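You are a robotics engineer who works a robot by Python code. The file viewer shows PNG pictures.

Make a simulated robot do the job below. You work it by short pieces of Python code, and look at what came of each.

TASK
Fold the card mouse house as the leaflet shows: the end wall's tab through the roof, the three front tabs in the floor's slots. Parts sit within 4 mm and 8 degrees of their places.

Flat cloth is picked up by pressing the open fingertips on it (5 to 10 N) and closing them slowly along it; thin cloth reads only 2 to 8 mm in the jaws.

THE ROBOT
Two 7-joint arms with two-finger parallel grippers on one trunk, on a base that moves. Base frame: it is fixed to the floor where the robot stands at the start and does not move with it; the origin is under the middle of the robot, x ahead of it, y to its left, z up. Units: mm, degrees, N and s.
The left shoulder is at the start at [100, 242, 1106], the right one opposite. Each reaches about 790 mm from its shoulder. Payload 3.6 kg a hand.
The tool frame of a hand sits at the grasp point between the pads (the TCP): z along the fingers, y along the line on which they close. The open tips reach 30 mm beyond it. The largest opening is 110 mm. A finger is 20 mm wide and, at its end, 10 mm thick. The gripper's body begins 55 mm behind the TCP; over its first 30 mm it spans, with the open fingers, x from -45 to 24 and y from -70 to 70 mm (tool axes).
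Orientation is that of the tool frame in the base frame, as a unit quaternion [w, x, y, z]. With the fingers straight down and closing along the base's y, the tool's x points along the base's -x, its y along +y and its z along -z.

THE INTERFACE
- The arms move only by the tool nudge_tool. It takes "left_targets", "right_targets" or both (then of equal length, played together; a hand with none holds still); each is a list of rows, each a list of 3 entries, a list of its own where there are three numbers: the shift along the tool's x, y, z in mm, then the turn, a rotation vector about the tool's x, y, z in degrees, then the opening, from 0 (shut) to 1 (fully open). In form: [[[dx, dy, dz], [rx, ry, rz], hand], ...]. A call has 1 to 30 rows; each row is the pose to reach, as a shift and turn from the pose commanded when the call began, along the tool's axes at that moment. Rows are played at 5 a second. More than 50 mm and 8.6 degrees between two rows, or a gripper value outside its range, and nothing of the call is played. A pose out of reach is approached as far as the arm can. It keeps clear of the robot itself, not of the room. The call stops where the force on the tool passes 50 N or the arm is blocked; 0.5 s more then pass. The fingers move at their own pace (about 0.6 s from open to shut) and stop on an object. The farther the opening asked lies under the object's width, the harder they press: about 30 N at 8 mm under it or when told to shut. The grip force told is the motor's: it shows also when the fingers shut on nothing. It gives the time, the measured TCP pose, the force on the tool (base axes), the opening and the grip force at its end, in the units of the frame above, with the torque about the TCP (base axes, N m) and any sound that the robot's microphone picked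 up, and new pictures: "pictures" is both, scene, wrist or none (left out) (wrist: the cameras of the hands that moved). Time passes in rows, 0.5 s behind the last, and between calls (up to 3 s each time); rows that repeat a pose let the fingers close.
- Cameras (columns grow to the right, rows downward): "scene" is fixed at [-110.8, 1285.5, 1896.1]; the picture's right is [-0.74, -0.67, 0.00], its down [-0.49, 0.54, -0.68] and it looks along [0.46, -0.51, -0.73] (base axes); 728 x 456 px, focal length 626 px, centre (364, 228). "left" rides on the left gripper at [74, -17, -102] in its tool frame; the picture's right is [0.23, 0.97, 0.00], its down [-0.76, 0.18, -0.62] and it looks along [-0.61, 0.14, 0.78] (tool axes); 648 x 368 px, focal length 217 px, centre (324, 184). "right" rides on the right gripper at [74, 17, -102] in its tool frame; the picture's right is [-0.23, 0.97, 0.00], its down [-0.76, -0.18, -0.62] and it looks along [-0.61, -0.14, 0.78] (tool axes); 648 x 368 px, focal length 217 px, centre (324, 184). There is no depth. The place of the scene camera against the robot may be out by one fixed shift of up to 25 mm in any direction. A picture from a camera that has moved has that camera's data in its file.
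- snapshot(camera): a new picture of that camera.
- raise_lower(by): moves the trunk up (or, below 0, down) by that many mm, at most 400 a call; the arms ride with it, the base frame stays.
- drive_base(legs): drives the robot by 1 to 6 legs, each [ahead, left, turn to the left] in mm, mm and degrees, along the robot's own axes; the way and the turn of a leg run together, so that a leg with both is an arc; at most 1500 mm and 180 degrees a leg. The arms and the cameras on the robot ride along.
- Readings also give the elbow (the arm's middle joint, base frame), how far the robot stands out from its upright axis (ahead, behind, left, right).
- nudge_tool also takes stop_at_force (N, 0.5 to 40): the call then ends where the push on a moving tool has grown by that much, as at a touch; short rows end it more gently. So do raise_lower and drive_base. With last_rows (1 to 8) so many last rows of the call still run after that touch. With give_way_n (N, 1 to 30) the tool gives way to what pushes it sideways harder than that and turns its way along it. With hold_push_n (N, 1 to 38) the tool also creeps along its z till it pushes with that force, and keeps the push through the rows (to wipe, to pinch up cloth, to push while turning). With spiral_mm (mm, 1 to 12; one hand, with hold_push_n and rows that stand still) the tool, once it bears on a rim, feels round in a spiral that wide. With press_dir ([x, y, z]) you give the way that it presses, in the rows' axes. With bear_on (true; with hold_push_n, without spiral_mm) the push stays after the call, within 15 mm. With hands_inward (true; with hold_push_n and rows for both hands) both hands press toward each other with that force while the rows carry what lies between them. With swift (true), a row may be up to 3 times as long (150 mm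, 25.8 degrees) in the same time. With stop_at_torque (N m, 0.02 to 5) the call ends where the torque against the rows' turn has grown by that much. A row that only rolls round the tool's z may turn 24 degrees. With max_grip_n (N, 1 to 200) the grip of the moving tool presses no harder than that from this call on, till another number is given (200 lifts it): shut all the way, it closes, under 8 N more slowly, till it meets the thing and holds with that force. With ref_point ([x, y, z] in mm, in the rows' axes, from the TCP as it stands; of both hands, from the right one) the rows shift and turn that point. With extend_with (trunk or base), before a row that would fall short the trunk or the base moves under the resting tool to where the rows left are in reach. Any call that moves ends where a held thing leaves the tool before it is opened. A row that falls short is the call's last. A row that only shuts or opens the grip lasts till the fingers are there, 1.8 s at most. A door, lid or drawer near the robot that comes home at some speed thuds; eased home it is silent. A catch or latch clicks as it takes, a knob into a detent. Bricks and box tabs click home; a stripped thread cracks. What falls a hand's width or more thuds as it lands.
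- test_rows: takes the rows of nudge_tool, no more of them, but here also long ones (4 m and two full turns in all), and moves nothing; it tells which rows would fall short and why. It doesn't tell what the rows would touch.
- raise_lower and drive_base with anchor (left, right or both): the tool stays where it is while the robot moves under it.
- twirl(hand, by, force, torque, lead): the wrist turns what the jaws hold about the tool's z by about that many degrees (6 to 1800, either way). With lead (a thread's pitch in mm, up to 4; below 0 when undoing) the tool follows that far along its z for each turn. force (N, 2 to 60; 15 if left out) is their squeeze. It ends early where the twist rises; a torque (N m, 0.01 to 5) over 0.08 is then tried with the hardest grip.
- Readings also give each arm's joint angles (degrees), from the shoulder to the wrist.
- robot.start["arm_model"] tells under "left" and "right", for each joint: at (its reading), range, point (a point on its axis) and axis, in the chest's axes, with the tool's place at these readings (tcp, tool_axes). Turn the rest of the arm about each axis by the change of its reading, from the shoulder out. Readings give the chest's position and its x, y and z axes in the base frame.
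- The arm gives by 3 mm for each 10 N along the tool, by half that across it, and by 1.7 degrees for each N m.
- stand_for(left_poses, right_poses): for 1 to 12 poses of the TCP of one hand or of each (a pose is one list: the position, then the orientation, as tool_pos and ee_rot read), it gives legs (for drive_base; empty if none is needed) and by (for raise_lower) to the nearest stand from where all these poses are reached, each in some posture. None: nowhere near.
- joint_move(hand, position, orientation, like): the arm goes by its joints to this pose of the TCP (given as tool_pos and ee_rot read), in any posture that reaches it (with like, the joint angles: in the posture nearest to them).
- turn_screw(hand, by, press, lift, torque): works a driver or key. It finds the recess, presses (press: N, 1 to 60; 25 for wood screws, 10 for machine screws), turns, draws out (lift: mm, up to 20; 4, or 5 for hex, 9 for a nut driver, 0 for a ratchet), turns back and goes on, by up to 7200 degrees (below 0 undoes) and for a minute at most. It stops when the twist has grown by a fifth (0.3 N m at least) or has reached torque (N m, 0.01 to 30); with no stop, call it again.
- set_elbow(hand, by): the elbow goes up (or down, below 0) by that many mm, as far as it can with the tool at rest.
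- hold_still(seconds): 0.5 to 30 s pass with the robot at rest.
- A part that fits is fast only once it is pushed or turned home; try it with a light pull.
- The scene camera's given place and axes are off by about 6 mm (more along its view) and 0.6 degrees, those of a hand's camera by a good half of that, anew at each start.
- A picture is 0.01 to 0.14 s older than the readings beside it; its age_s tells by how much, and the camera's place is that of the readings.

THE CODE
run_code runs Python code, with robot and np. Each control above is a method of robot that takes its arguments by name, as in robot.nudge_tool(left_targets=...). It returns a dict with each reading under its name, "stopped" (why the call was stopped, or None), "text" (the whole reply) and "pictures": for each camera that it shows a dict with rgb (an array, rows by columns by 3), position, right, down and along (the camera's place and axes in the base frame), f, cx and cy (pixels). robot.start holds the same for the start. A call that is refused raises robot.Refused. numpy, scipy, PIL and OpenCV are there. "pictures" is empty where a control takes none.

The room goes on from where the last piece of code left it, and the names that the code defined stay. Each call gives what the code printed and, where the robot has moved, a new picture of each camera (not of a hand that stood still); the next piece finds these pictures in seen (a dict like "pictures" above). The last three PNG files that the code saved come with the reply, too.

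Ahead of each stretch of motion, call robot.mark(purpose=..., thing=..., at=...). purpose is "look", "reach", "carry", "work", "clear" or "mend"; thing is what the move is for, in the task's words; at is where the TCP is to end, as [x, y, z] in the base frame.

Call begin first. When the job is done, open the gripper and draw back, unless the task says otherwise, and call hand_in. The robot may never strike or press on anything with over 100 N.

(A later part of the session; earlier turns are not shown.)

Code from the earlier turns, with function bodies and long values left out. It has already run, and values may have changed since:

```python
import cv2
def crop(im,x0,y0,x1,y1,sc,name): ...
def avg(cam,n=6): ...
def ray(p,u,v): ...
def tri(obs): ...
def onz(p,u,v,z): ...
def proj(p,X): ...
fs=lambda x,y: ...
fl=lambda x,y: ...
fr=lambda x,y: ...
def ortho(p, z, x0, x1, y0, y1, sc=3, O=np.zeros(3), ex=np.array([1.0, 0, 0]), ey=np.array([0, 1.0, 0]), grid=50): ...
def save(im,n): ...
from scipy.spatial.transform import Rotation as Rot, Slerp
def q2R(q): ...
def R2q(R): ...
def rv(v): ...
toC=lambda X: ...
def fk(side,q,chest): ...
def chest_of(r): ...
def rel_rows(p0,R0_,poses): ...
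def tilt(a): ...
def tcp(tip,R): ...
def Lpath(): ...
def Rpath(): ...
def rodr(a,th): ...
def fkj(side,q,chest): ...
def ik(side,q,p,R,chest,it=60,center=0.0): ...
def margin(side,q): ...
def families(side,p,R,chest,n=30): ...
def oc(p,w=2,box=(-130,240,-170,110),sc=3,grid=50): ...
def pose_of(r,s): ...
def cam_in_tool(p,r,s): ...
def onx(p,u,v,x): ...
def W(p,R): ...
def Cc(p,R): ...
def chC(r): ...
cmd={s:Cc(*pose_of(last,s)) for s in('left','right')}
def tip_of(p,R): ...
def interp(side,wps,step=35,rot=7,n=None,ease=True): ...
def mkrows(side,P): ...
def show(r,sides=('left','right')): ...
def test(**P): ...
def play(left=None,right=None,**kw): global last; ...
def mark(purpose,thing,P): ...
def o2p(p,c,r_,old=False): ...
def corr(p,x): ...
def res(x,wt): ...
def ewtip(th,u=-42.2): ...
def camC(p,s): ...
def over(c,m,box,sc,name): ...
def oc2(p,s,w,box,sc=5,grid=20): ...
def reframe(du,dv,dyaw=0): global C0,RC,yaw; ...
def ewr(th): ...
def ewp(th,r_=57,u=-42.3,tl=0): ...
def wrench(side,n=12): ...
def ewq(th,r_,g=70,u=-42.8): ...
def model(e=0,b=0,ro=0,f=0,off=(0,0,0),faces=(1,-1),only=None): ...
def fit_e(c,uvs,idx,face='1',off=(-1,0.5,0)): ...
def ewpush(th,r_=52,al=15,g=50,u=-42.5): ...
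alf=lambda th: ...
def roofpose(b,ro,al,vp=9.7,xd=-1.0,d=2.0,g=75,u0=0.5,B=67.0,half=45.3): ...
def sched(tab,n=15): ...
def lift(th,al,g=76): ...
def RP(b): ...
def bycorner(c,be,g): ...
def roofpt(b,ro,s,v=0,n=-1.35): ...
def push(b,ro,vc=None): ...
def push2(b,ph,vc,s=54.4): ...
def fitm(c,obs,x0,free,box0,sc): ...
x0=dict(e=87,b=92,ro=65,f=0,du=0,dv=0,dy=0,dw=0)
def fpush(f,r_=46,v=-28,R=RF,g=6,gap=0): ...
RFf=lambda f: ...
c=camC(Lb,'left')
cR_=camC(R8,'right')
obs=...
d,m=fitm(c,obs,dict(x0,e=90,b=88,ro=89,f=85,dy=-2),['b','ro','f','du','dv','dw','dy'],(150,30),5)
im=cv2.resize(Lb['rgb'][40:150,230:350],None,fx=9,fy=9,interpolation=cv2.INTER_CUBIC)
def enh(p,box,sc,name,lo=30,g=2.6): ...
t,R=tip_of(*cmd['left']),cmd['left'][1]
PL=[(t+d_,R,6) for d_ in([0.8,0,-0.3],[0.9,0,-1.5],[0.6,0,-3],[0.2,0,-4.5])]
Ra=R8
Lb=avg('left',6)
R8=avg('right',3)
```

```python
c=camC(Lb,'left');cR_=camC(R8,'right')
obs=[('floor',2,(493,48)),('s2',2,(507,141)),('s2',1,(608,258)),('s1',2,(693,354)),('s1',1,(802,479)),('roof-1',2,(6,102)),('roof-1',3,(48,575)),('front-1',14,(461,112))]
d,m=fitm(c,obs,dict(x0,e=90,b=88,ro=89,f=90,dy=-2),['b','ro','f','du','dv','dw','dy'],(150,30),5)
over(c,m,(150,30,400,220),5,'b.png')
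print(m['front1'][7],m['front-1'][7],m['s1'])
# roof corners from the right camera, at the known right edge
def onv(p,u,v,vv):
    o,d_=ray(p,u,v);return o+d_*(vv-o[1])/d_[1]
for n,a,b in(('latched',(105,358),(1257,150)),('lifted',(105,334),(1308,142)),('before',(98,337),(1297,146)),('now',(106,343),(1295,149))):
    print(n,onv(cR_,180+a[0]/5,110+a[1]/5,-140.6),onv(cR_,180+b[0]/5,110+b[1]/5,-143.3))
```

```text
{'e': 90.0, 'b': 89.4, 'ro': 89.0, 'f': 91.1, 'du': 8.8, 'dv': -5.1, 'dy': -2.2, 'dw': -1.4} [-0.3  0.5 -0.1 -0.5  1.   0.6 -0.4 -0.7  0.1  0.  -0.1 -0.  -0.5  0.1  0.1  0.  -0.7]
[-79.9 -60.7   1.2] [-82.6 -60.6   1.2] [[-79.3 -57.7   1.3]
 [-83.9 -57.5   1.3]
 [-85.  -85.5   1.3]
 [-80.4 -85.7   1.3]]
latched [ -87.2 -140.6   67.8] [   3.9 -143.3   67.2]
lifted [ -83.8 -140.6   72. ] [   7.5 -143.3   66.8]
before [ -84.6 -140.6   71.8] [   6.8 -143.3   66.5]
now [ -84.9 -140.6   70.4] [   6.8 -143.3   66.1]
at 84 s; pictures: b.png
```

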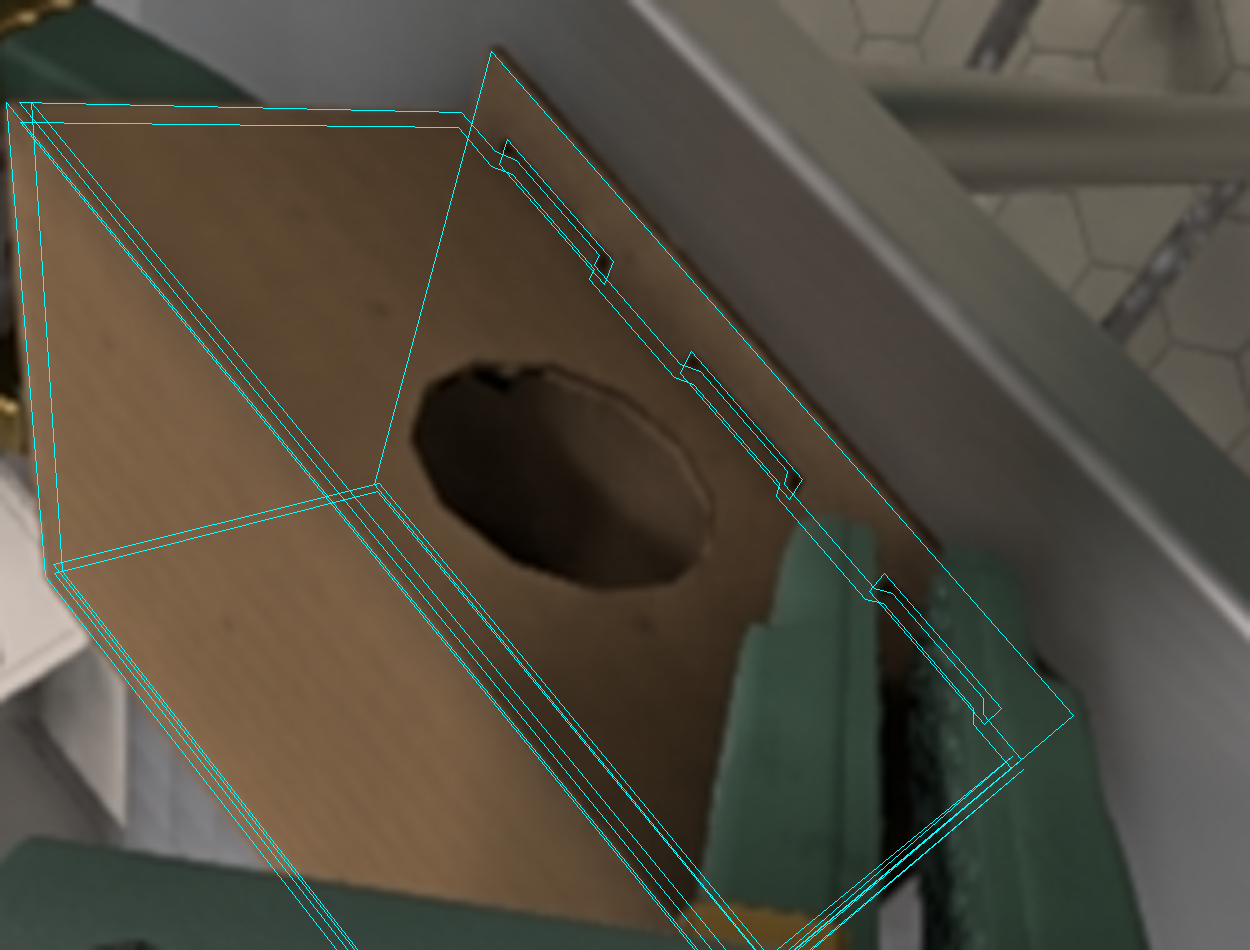

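```python
t,R=tip_of(*cmd['left']),cmd['left'][1]
PL=[(t+d_,R,6) for d_ in([-0.3,0,-1],[-0.4,0,-2.2],[-0.4,0,-3.2],[-0.4,0,-3.2],[-0.4,0,-3.2])]
r=play(left=PL)
def roofshift(A,B):
    # picture shift of the roof's right edge near its front and back corners, right camera
    out=[]
    for x0_,y0_,x1_,y1_ in((192,160,240,186),(405,128,450,152)):
        a=cv2.cvtColor(A['rgb'],cv2.COLOR_RGB2GRAY).astype(np.float32);b=cv2.cvtColor(B['rgb'],cv2.COLOR_RGB2GRAY).astype(np.float32)
        up=lambda im:cv2.resize(im,None,fx=10,fy=10,interpolation=cv2.INTER_CUBIC)
        mt=cv2.matchTemplate(up(b[y0_-14:y1_+14,x0_-14:x1_+14]),up(a[y0_:y1_,x0_:x1_]),cv2.TM_CCOEFF_NORMED)
        out.append(np.array(cv2.minMaxLoc(mt)[3])/10-14)
    return out
Rnow=R8
def roofpos(B):
    s=roofshift(Rnow,B);return onv(cR_,*(np.array([180+106/5,110+343/5])+s[0]),-140.6),onv(cR_,*(np.array([180+1295/5,110+149/5])+s[1]),-143.3)
R8=avg('right',4);print(roofpos(R8))
Lb=avg('left',6);enh(Lb,(130,30,400,220),5,'b.png',20,1.8);enh(Lb,(220,35,340,145),9,'c.png')
```

```text
t 85.5 stopped: None
left tip [-95.5 -28.7  16.5] cmd [-96.9 -28.1  15.9] rot err [-0.1 -0.2  0.3] F [-0.8  0.4  0.6] M*100 [-5.9 -2.4 -2. ] grip 7.6 0.3 q [100.1, 35.6, -112.5, 133.3, 59.8, -52.8, 148.4]
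right tip [ -42.4 -106.1   10.2] cmd [ -42.1 -106.3   10.2] rot err [ 0.1 -0.  -0.1] F [-0.2 -0.7 33. ] M*100 [68.8 27.4 -3. ] grip 44.7 0.0 q [81.2, 54.7, -96.5, 111.6, 130.8, -35.6, 123.1]
  > left_mean force: [-1.11, -0.2, 1.29]
  > right_mean force: [0.03, 0.17, 32.88]
  > left joints allow a turn about the tool's z of: [360.0, -30.0]
  > heard: click, click, click
(array([ -85.2, -140.6,   69.8]), array([   6.8, -143.3,   66. ]))
at 86 s; pictures: scene, b.png, c.png
```

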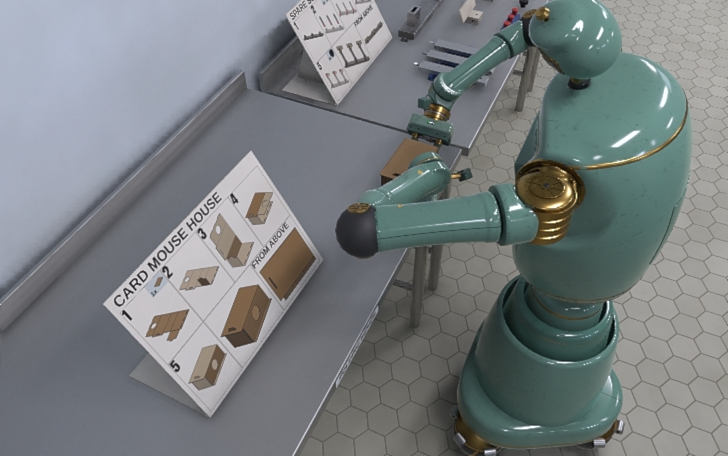

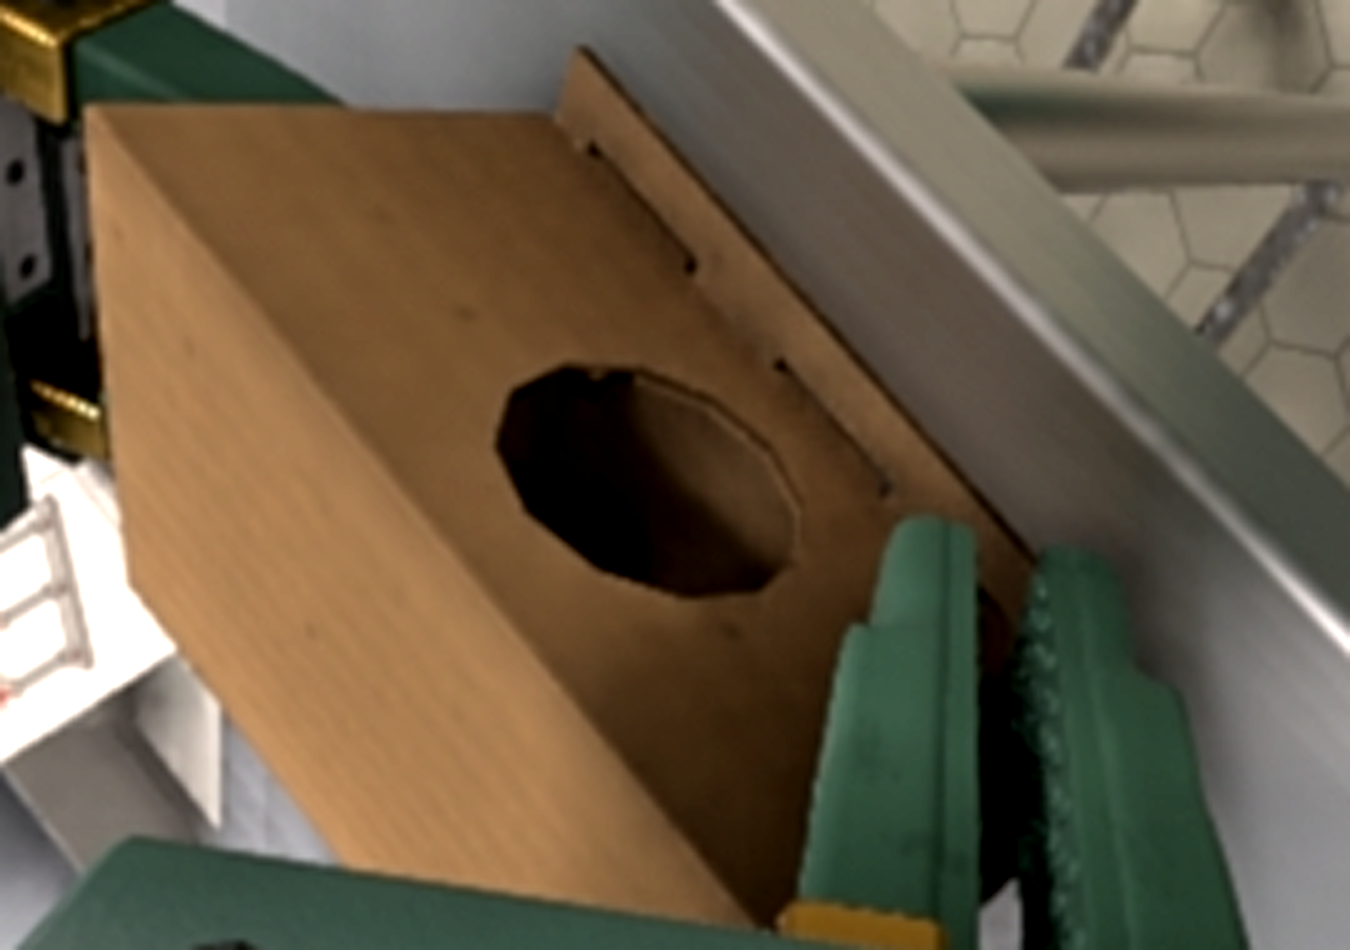

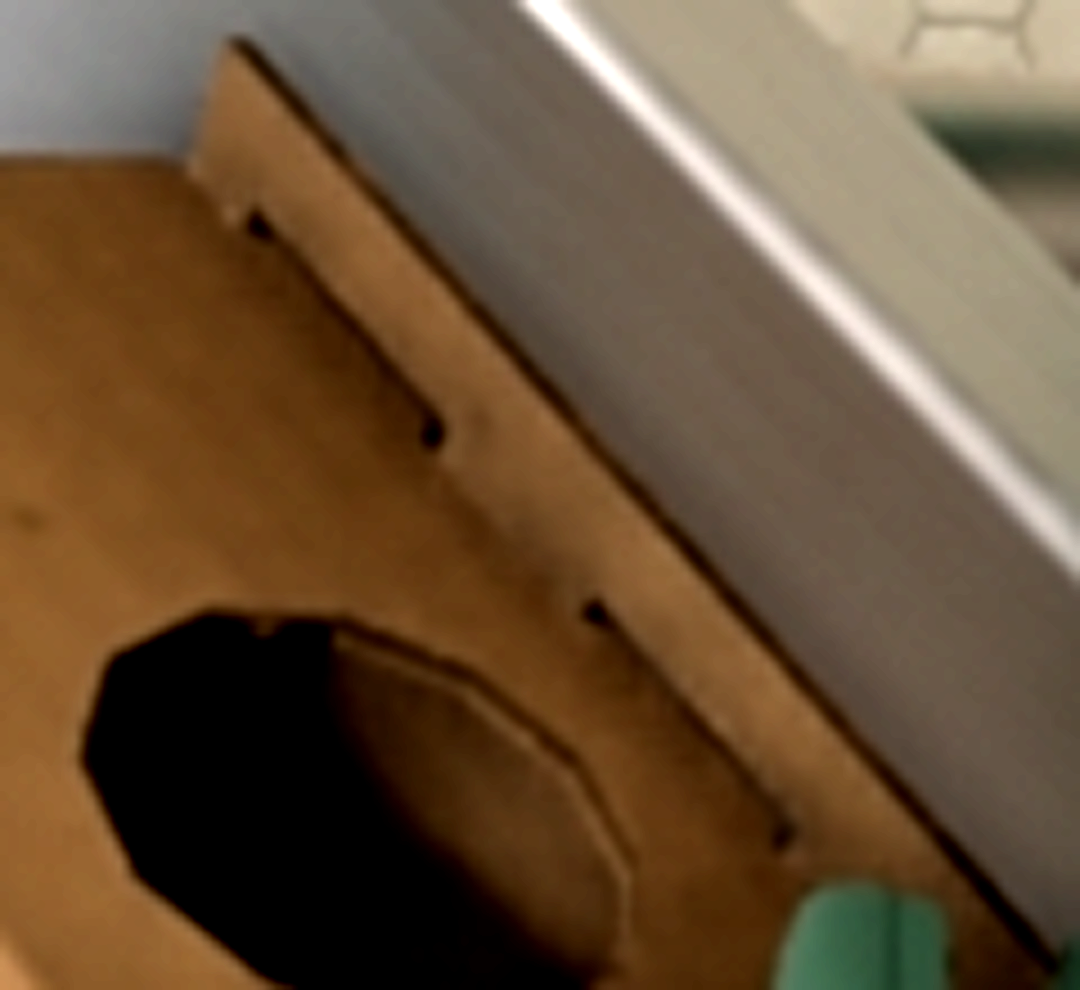

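```python
t,R=tip_of(*cmd['left']),cmd['left'][1]
Rp=RP(42);low=Rp@[0,12,0]
tp=lambda u,w:np.array([u,-25,w])-low
PL=interp('left',[(t+[-7,0,2],R,6),(t+[-14,0,30],R,6),(tp(-104,78),Slerp([0,1],Rot.from_matrix([R,Rp]))(.5).as_matrix(),6),(tp(-82,84),Rp,6),(tp(-62,75),Rp,6)],step=16)
if test(left=PL):
    mark('reach','roof',PL);r=play(left=PL)
    R8=avg('right',4);print(roofpos(R8))
    Lb=avg('left',5);enh(Lb,(180,30,480,250),4.5,'b.png',20,1.7)
```

```text
every row is in reach
t 88.3 stopped: None
left tip [-59.3 -35.8  81.7] cmd [-62.  -33.9  83. ] rot err [-0.2  0.2  0.5] F [-0.3 -0.1 -0.6] M*100 [-1.5 -1.6  1. ] grip 7.7 0.0 q [111.1, 38.7, -111.3, 122.1, 104.6, -36.3, 87.5]
right tip [ -42.3 -106.1   10.2] cmd [ -42.1 -106.3   10.2] rot err [ 0.1 -0.1 -0. ] F [ 0.5 -0.5 33.1] M*100 [64.4 26.6  2. ] grip 44.8 0.1 q [81.4, 54.8, -96.5, 111.8, 130.8, -35.7, 123.2]
  > left joints allow a turn about the tool's z of: [270.0, -140.0]
(array([ -85.1, -140.6,   69.9]), array([   6.8, -143.3,   65.8]))
at 88 s; pictures: scene, left, b.png
```

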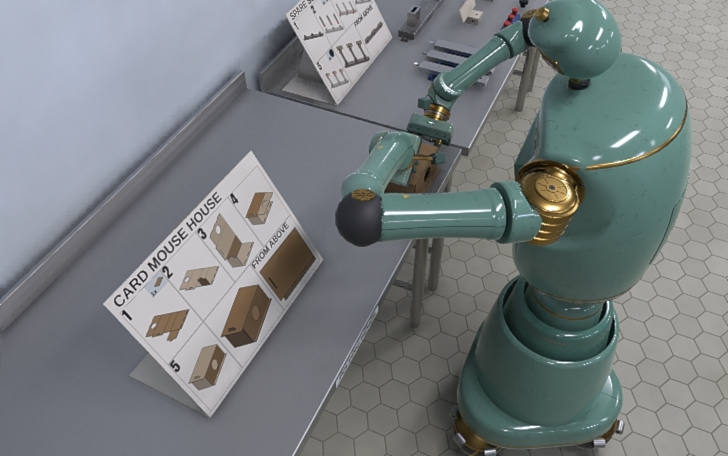

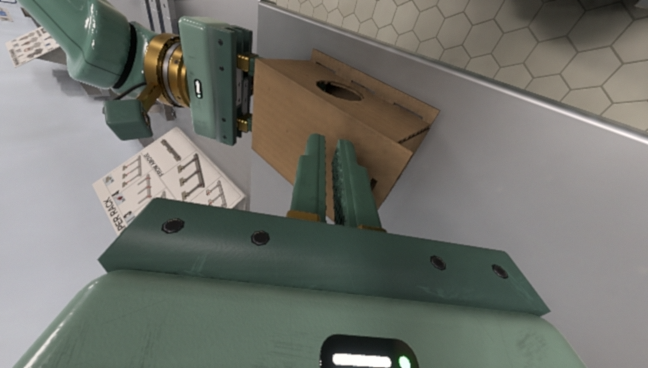

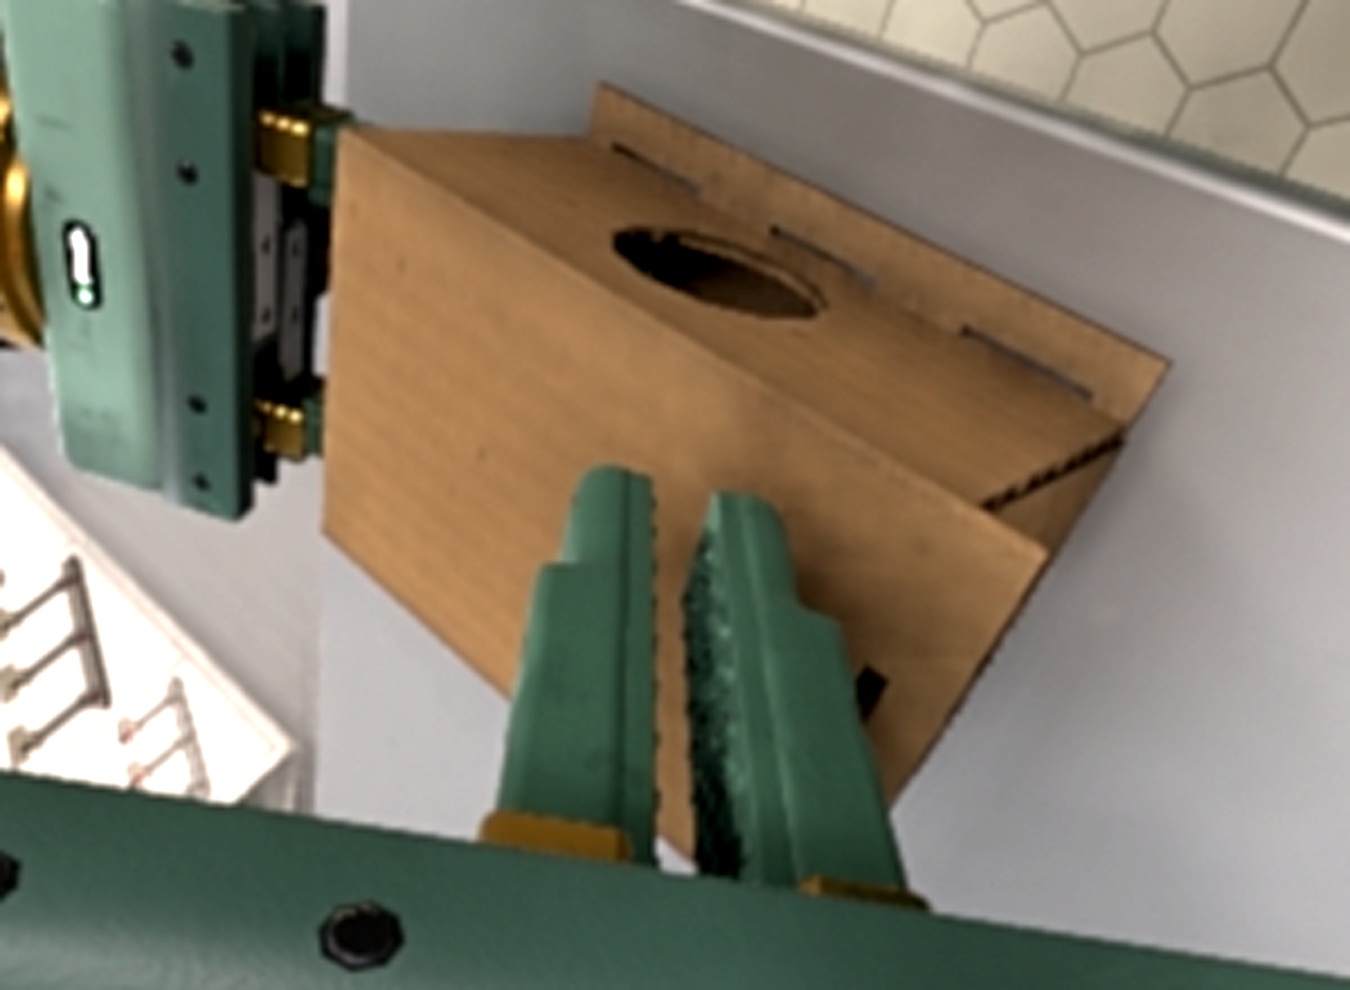

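```python
PL=[(tp(u,72),Rp,6) for u in(-62,-62,-62.3,-62.7,-63,-63,-63)]
mark('work','roof',[(tp(-63,68),Rp,6)])
r=play(left=PL,hold_push_n=12,press_dir=list(map(float,Rp.T@[0,0,-1])))
R8=avg('right',4);print(roofpos(R8))
Lb=avg('left',5);enh(Lb,(180,30,480,250),4.5,'b.png',20,1.7)
crop(np.vstack([Rnow['rgb'][110:220],R8['rgb'][110:220]]),180,0,460,220,5,'a.png')
```

```text
t 89.9 stopped: None
left tip [-61.  -35.5  74.8] cmd [-63.  -33.9  80. ] rot err [-0.5  0.1  0.7] F [-0.5  2.4 10.7] M*100 [-8.6  2.6  1. ] grip 6.8 0.0 q [110.0, 38.8, -111.6, 122.0, 103.0, -35.5, 87.4]
right tip [ -42.6 -106.1   10.2] cmd [ -42.1 -106.3   10.2] rot err [ 0.1 -0.1 -0. ] F [-0.4 -0.4 32.6] M*100 [65.6 27.3  2. ] grip 44.8 0.3 q [81.3, 54.8, -96.4, 111.6, 131.0, -35.8, 123.1]
  > left_mean force: [-1.35, 1.39, 12.01]
  > right_mean force: [-0.5, 0.15, 32.55]
  > left joints allow a turn about the tool's z of: [260.0, -150.0]
(array([ -85.6, -140.6,   68.5]), array([   5.8, -143.3,   65.7]))
at 90 s; pictures: scene, left, b.png, a.png
```

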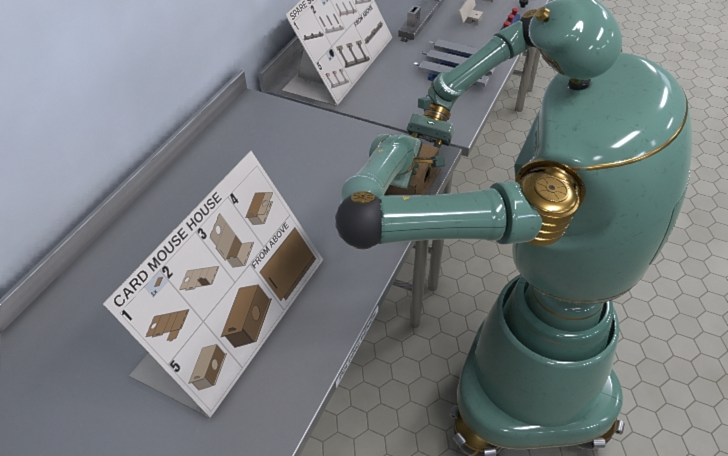

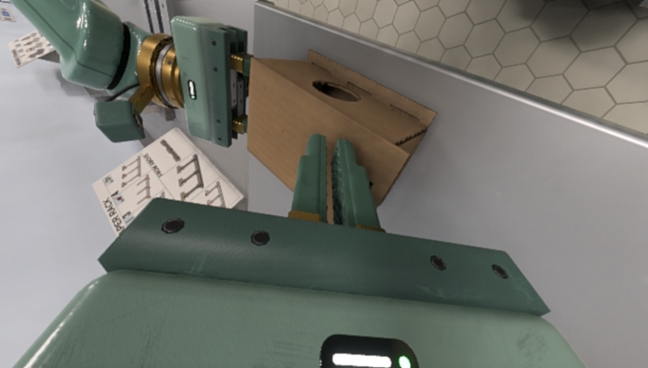

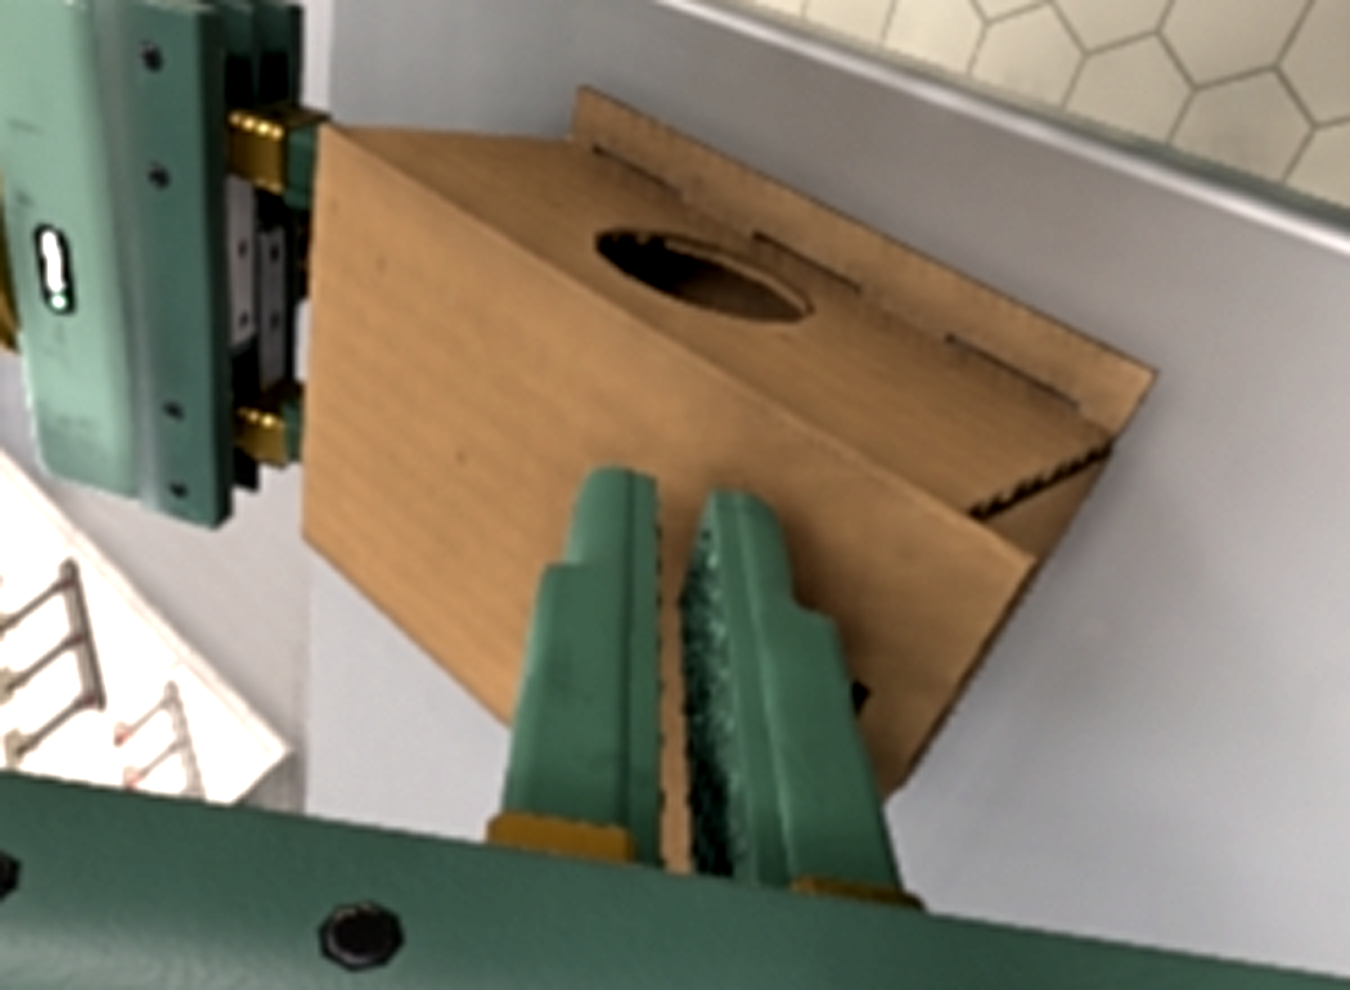

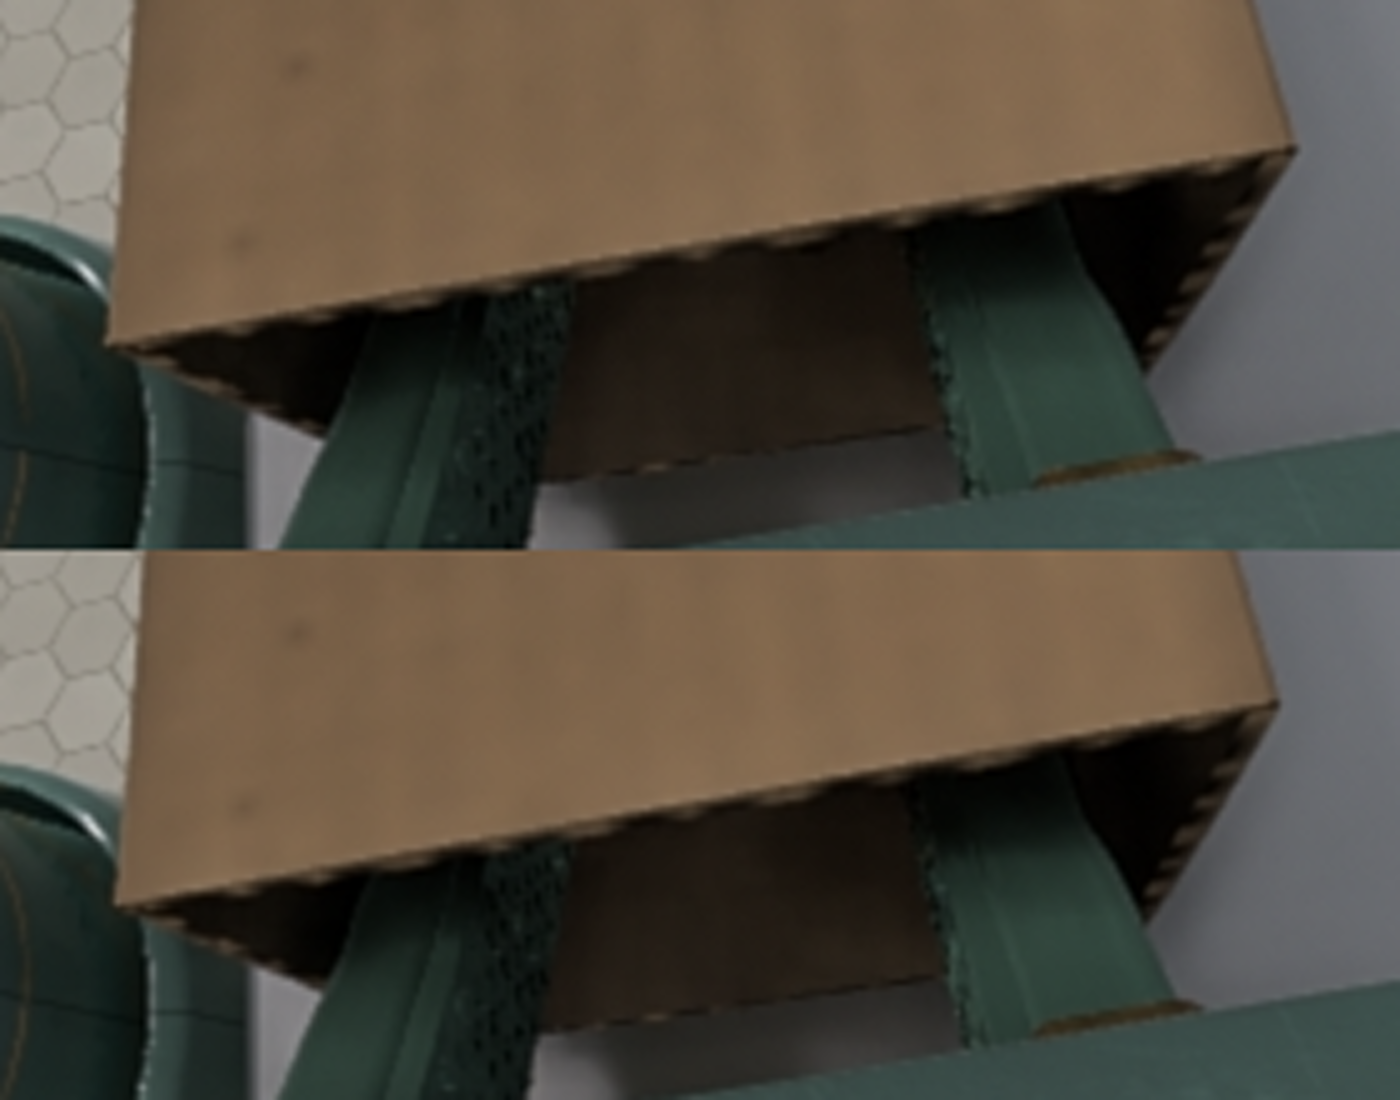

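```python
Rpr=R8
cmd['left']=(tcp(tp(-63,64.5),Rp),Rp)
PL=[(tp(-63,69),Rp,6),(tp(-62,78)+[0,3,0],Rp,6),bycorner([-68,-30,100],42,12),bycorner([-62,-22,112],42,34),bycorner([-60,-16,116],42,50)]
mark('clear','roof',PL);r=play(left=PL)
R8=avg('right',4);print(roofpos(R8),roofshift(Rpr,R8))
Lb=avg('left',6);enh(Lb,(180,30,480,250),4.5,'b.png',20,1.7)
```

```text
t 91.4 stopped: None
left tip [-49.3   1.4  96.9] cmd [-50.    2.6  99.3] rot err [-0.1 -0.   0.2] F [ 0.9 -0.1 -0.7] M*100 [ 0.4 -2.2 -2. ] grip 50.6 0.1 q [111.3, 46.0, -108.6, 122.2, 115.0, -41.9, 77.5]
right tip [ -41.9 -106.5   10.2] cmd [ -42.1 -106.3   10.2] rot err [ 0.1 -0.1 -0. ] F [-0.6 -0.2 32.7] M*100 [66.2 29.2  2. ] grip 44.8 0.6 q [81.4, 54.8, -96.4, 111.6, 131.0, -35.8, 123.2]
  > left joints allow a turn about the tool's z of: [260.0, -140.0]
(array([ -85.4, -140.6,   69.2]), array([   4.9, -143.3,   66.4])) [array([-0.9, -0.6]), array([-2.2, -0.4])]
at 91 s; pictures: scene, left, b.png
```

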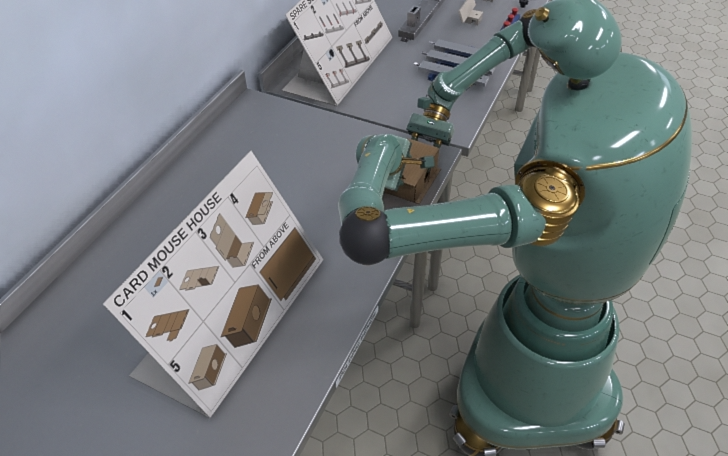

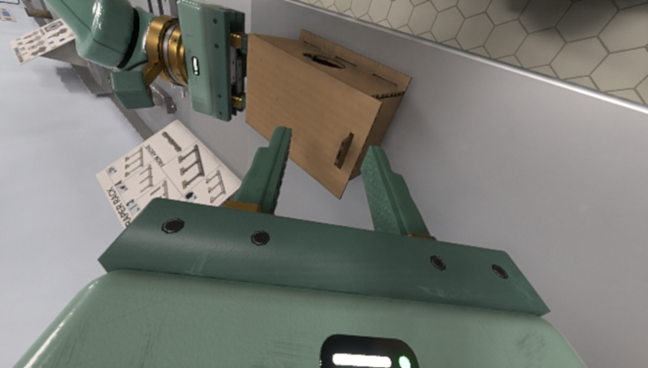

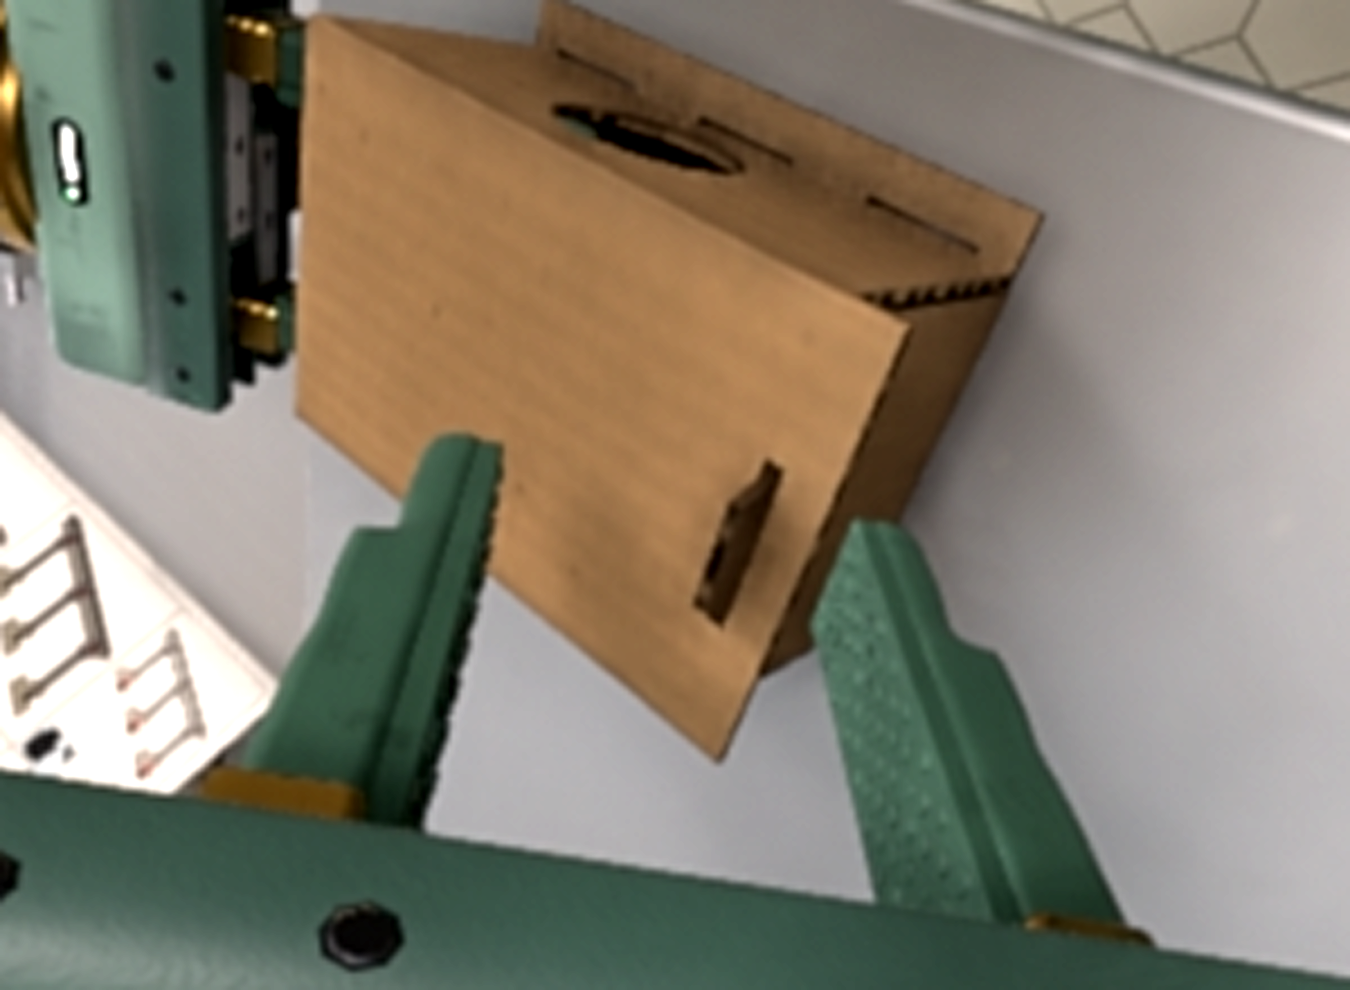

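```python
c=camC(Lb,'left')
enh(Lb,(230,15,430,215),6,'c.png',20,1.7)
enh(Lb,(320,120,370,180),16,'a.png',10,2.5)
obs=[('floor',1,(1041,215)),('floor',2,(548,-2)),('s0',1,(979,246)),('s0',2,(870,196)),('s1',2,(700,118)),('s1',1,(793,158)),('roof-1',2,(308,15)),('roof-1',3,(295,413)),('roof-1',1,(903,322)),('roof-1',0,(718,762)),('slot-1',2,(768,458)),('slot-1',1,(785,468)),('slot-1',0,(723,627)),('end1',4,(730,501)),('end1',3,(693,601)),('front-1',1,(1011,276))]
d,m=fitm(c,obs,dict(x0,e=90,b=90,ro=90,f=90,dy=-2),['e','b','ro','f','du','dv','dw','dy'],(180,30),4.5)
over(c,m,(230,15,430,215),6,'b.png')
```

```text
{'e': 90.5, 'b': 90.1, 'ro': 90.0, 'f': 91.0, 'du': 6.8, 'dv': -3.6, 'dy': -1.8, 'dw': -1.4} [-0.3 -0.1 -0.7 -0.2  0.6  0.2 -0.3 -0.4  0.2 -0.5  0.5  0.4 -0.  -0.4  0.   1.   0.1  0.8 -0.2 -0.2 -0.4 -0.6  0.3 -0.   0.5 -0.4 -0.3 -0.1 -0.1
  0.6 -0.2 -0.1 -0.7]
at 91 s; pictures: c.png, a.png, b.png
```

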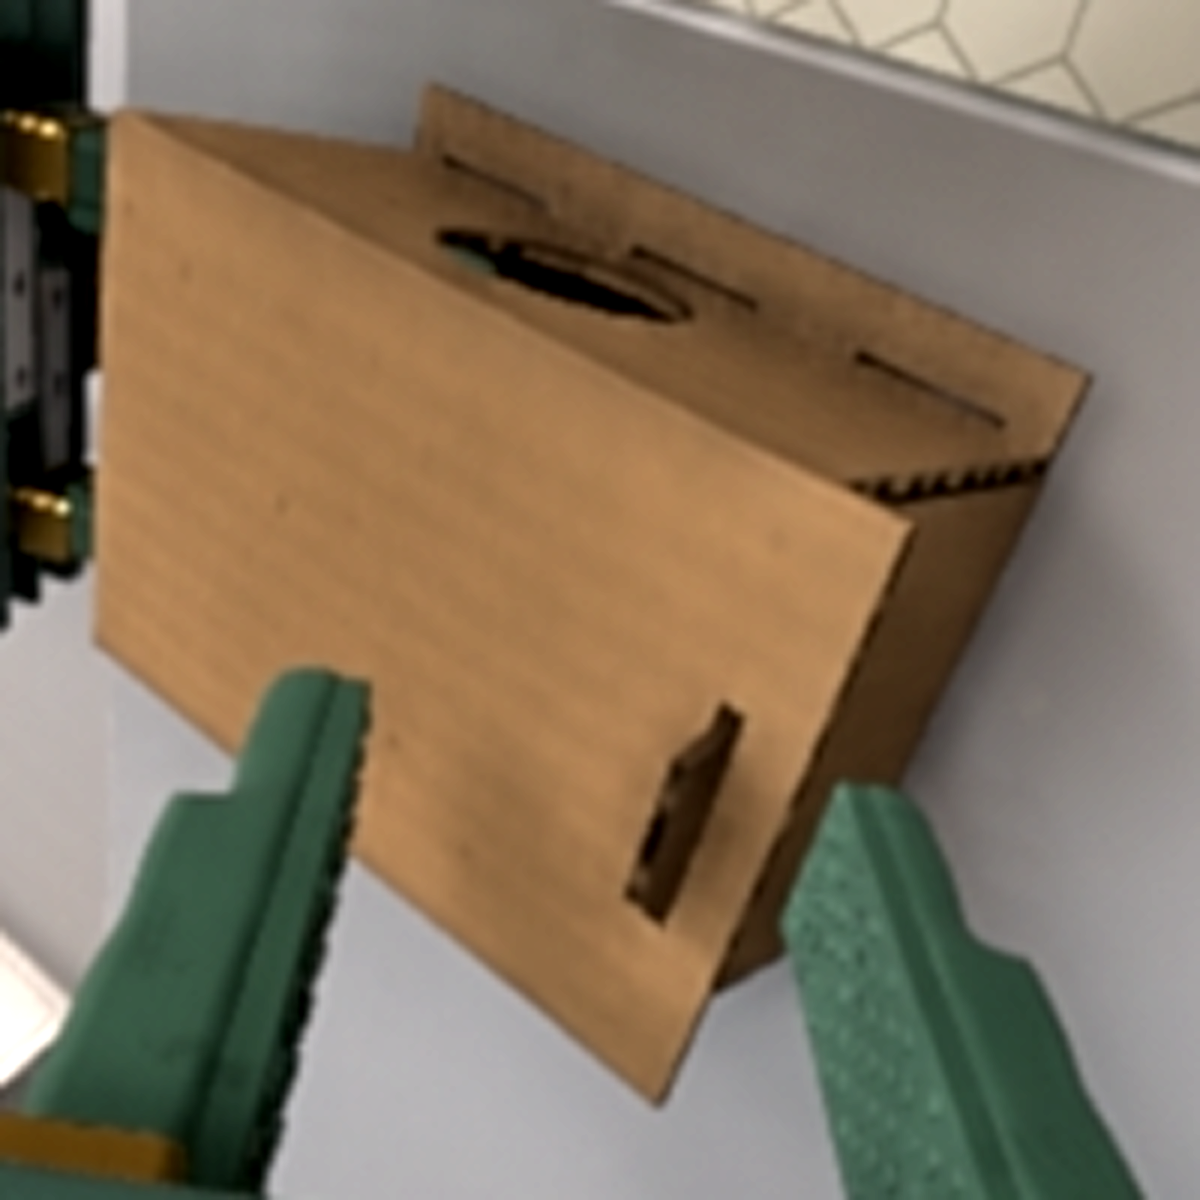

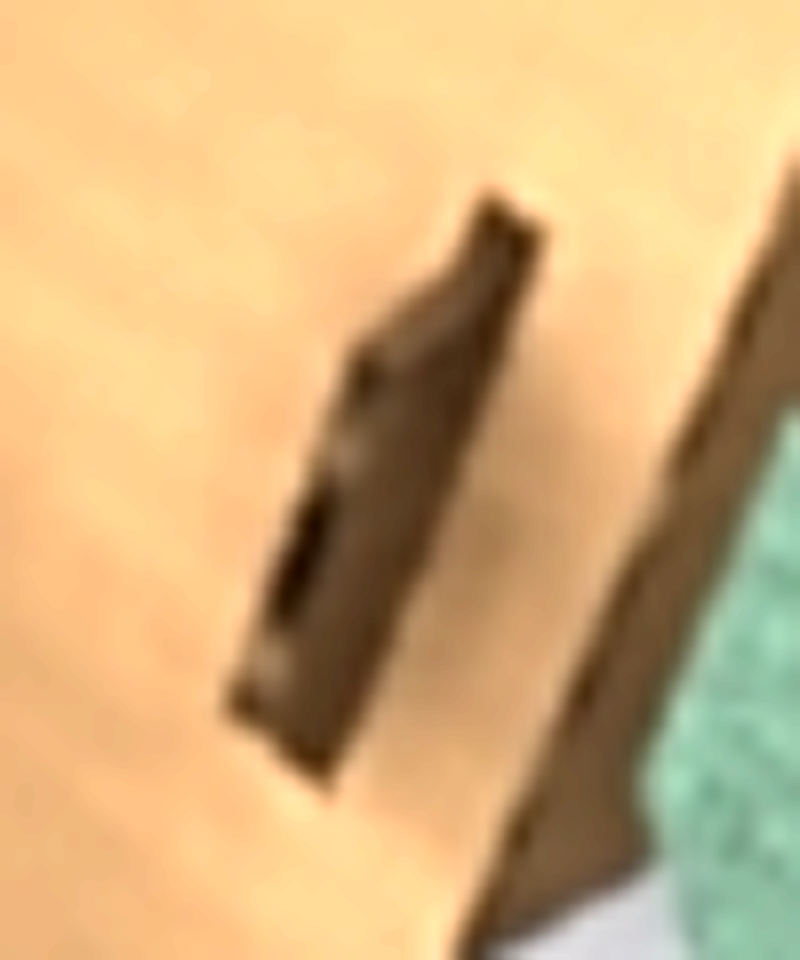

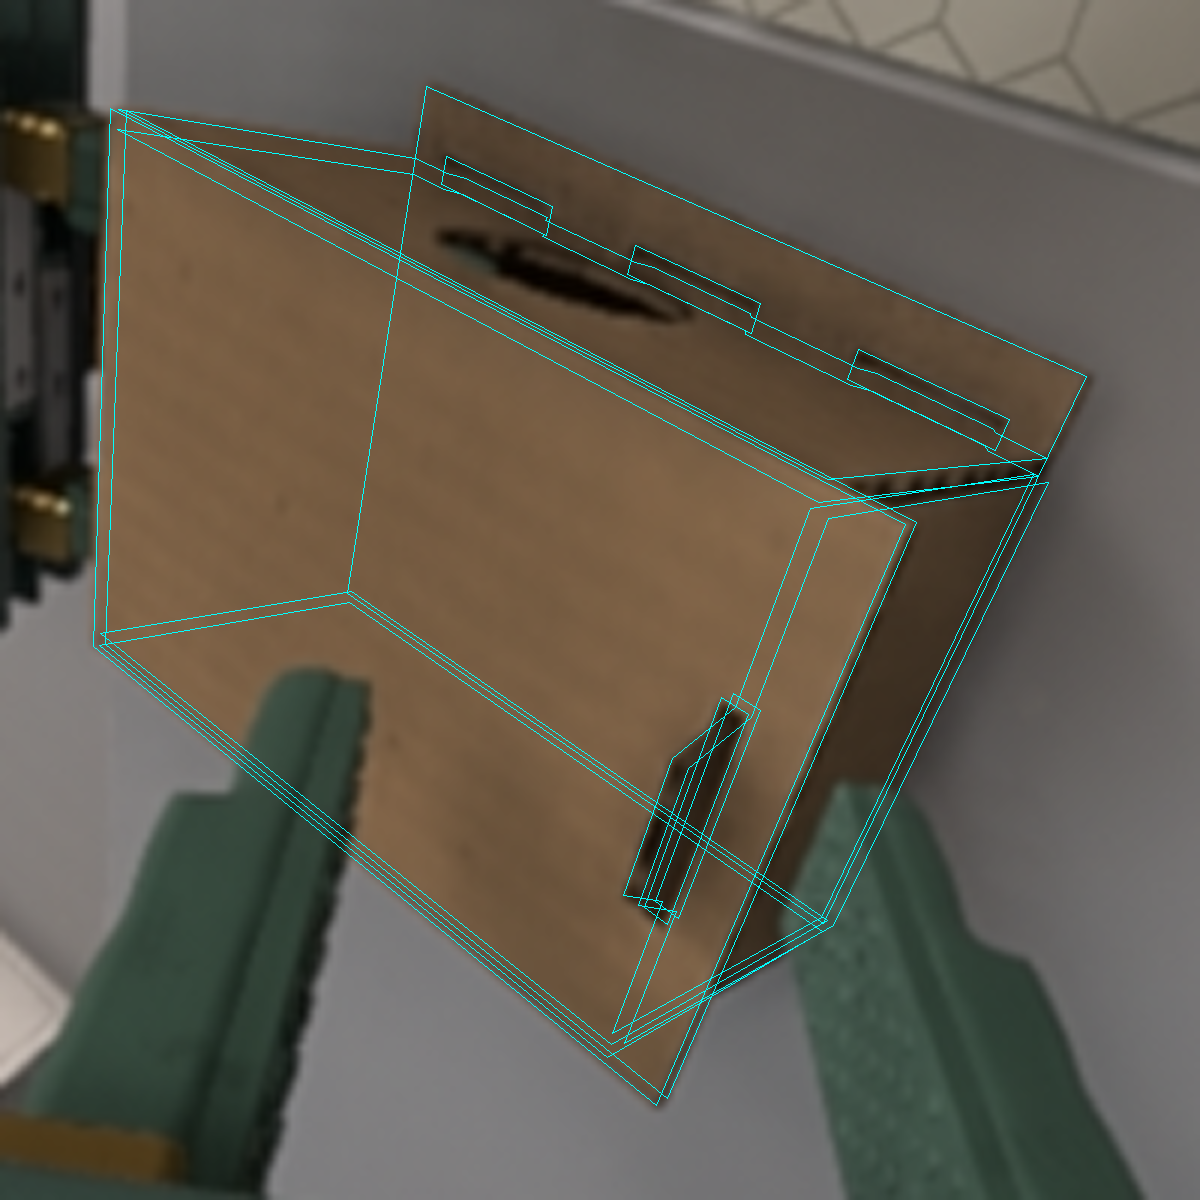

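```python
tR=tip_of(*cmd['right']);RR=cmd['right'][1]
PR=[(tR+np.array(d_),RR,g) for d_,g in(([0,0,7],46),([0,0,13],46),([0,-3,16.5],46),([0,-14,19],46),([0,-32,23],46),([0,-52,34],46),([-4,-70,54],60),([-8,-84,78],90),([-12,-92,98],110),([-14,-95,108],110))]
tL_,RL=tip_of(*cmd['left']),cmd['left'][1]
PL=interp('left',[(tL_+[-25,45,60],RL,110)],n=len(PR))
if test(left=PL,right=PR):
    mark('clear','card mouse house',PR);r=play(left=PL,right=PR,max_grip_n=200)
    R8=avg('right',5);Lb=avg('left',5);S8=avg('scene',4)
    enh(R8,(180,0,480,200),4,'a.png',15,1.6);enh(Lb,(220,30,460,220),5,'b.png',15,1.6);crop(S8['rgb'],330,90,500,240,6,'c.png')
```

```text
every row is in reach
t 94.3 stopped: None
left tip [-72.9  46.  156. ] cmd [-75.   47.6 159.3] rot err [ 0.  -0.   0.3] F [ 0.8 -0.   0.1] M*100 [-2.9  0.9 -3. ] grip 110.1 0.0 q [119.0, 57.3, -104.9, 129.6, 127.0, -51.7, 76.9]
right tip [ -57.  -200.2  105.6] cmd [ -56.1 -201.3  118.2] rot err [-1.8 -0.1  0.4] F [-0.2  0.6  0. ] M*100 [-0.4  2.2  1. ] grip 110.0 0.1 q [90.3, 73.6, -89.5, 119.7, 145.4, -56.0, 127.8]
  > left joints allow a turn about the tool's z of: [310.0, -140.0]
  > right joints allow a turn about the tool's z of: [50.0, -360.0]
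at 94 s; pictures: scene, right, left, a.png, b.png, c.png
```

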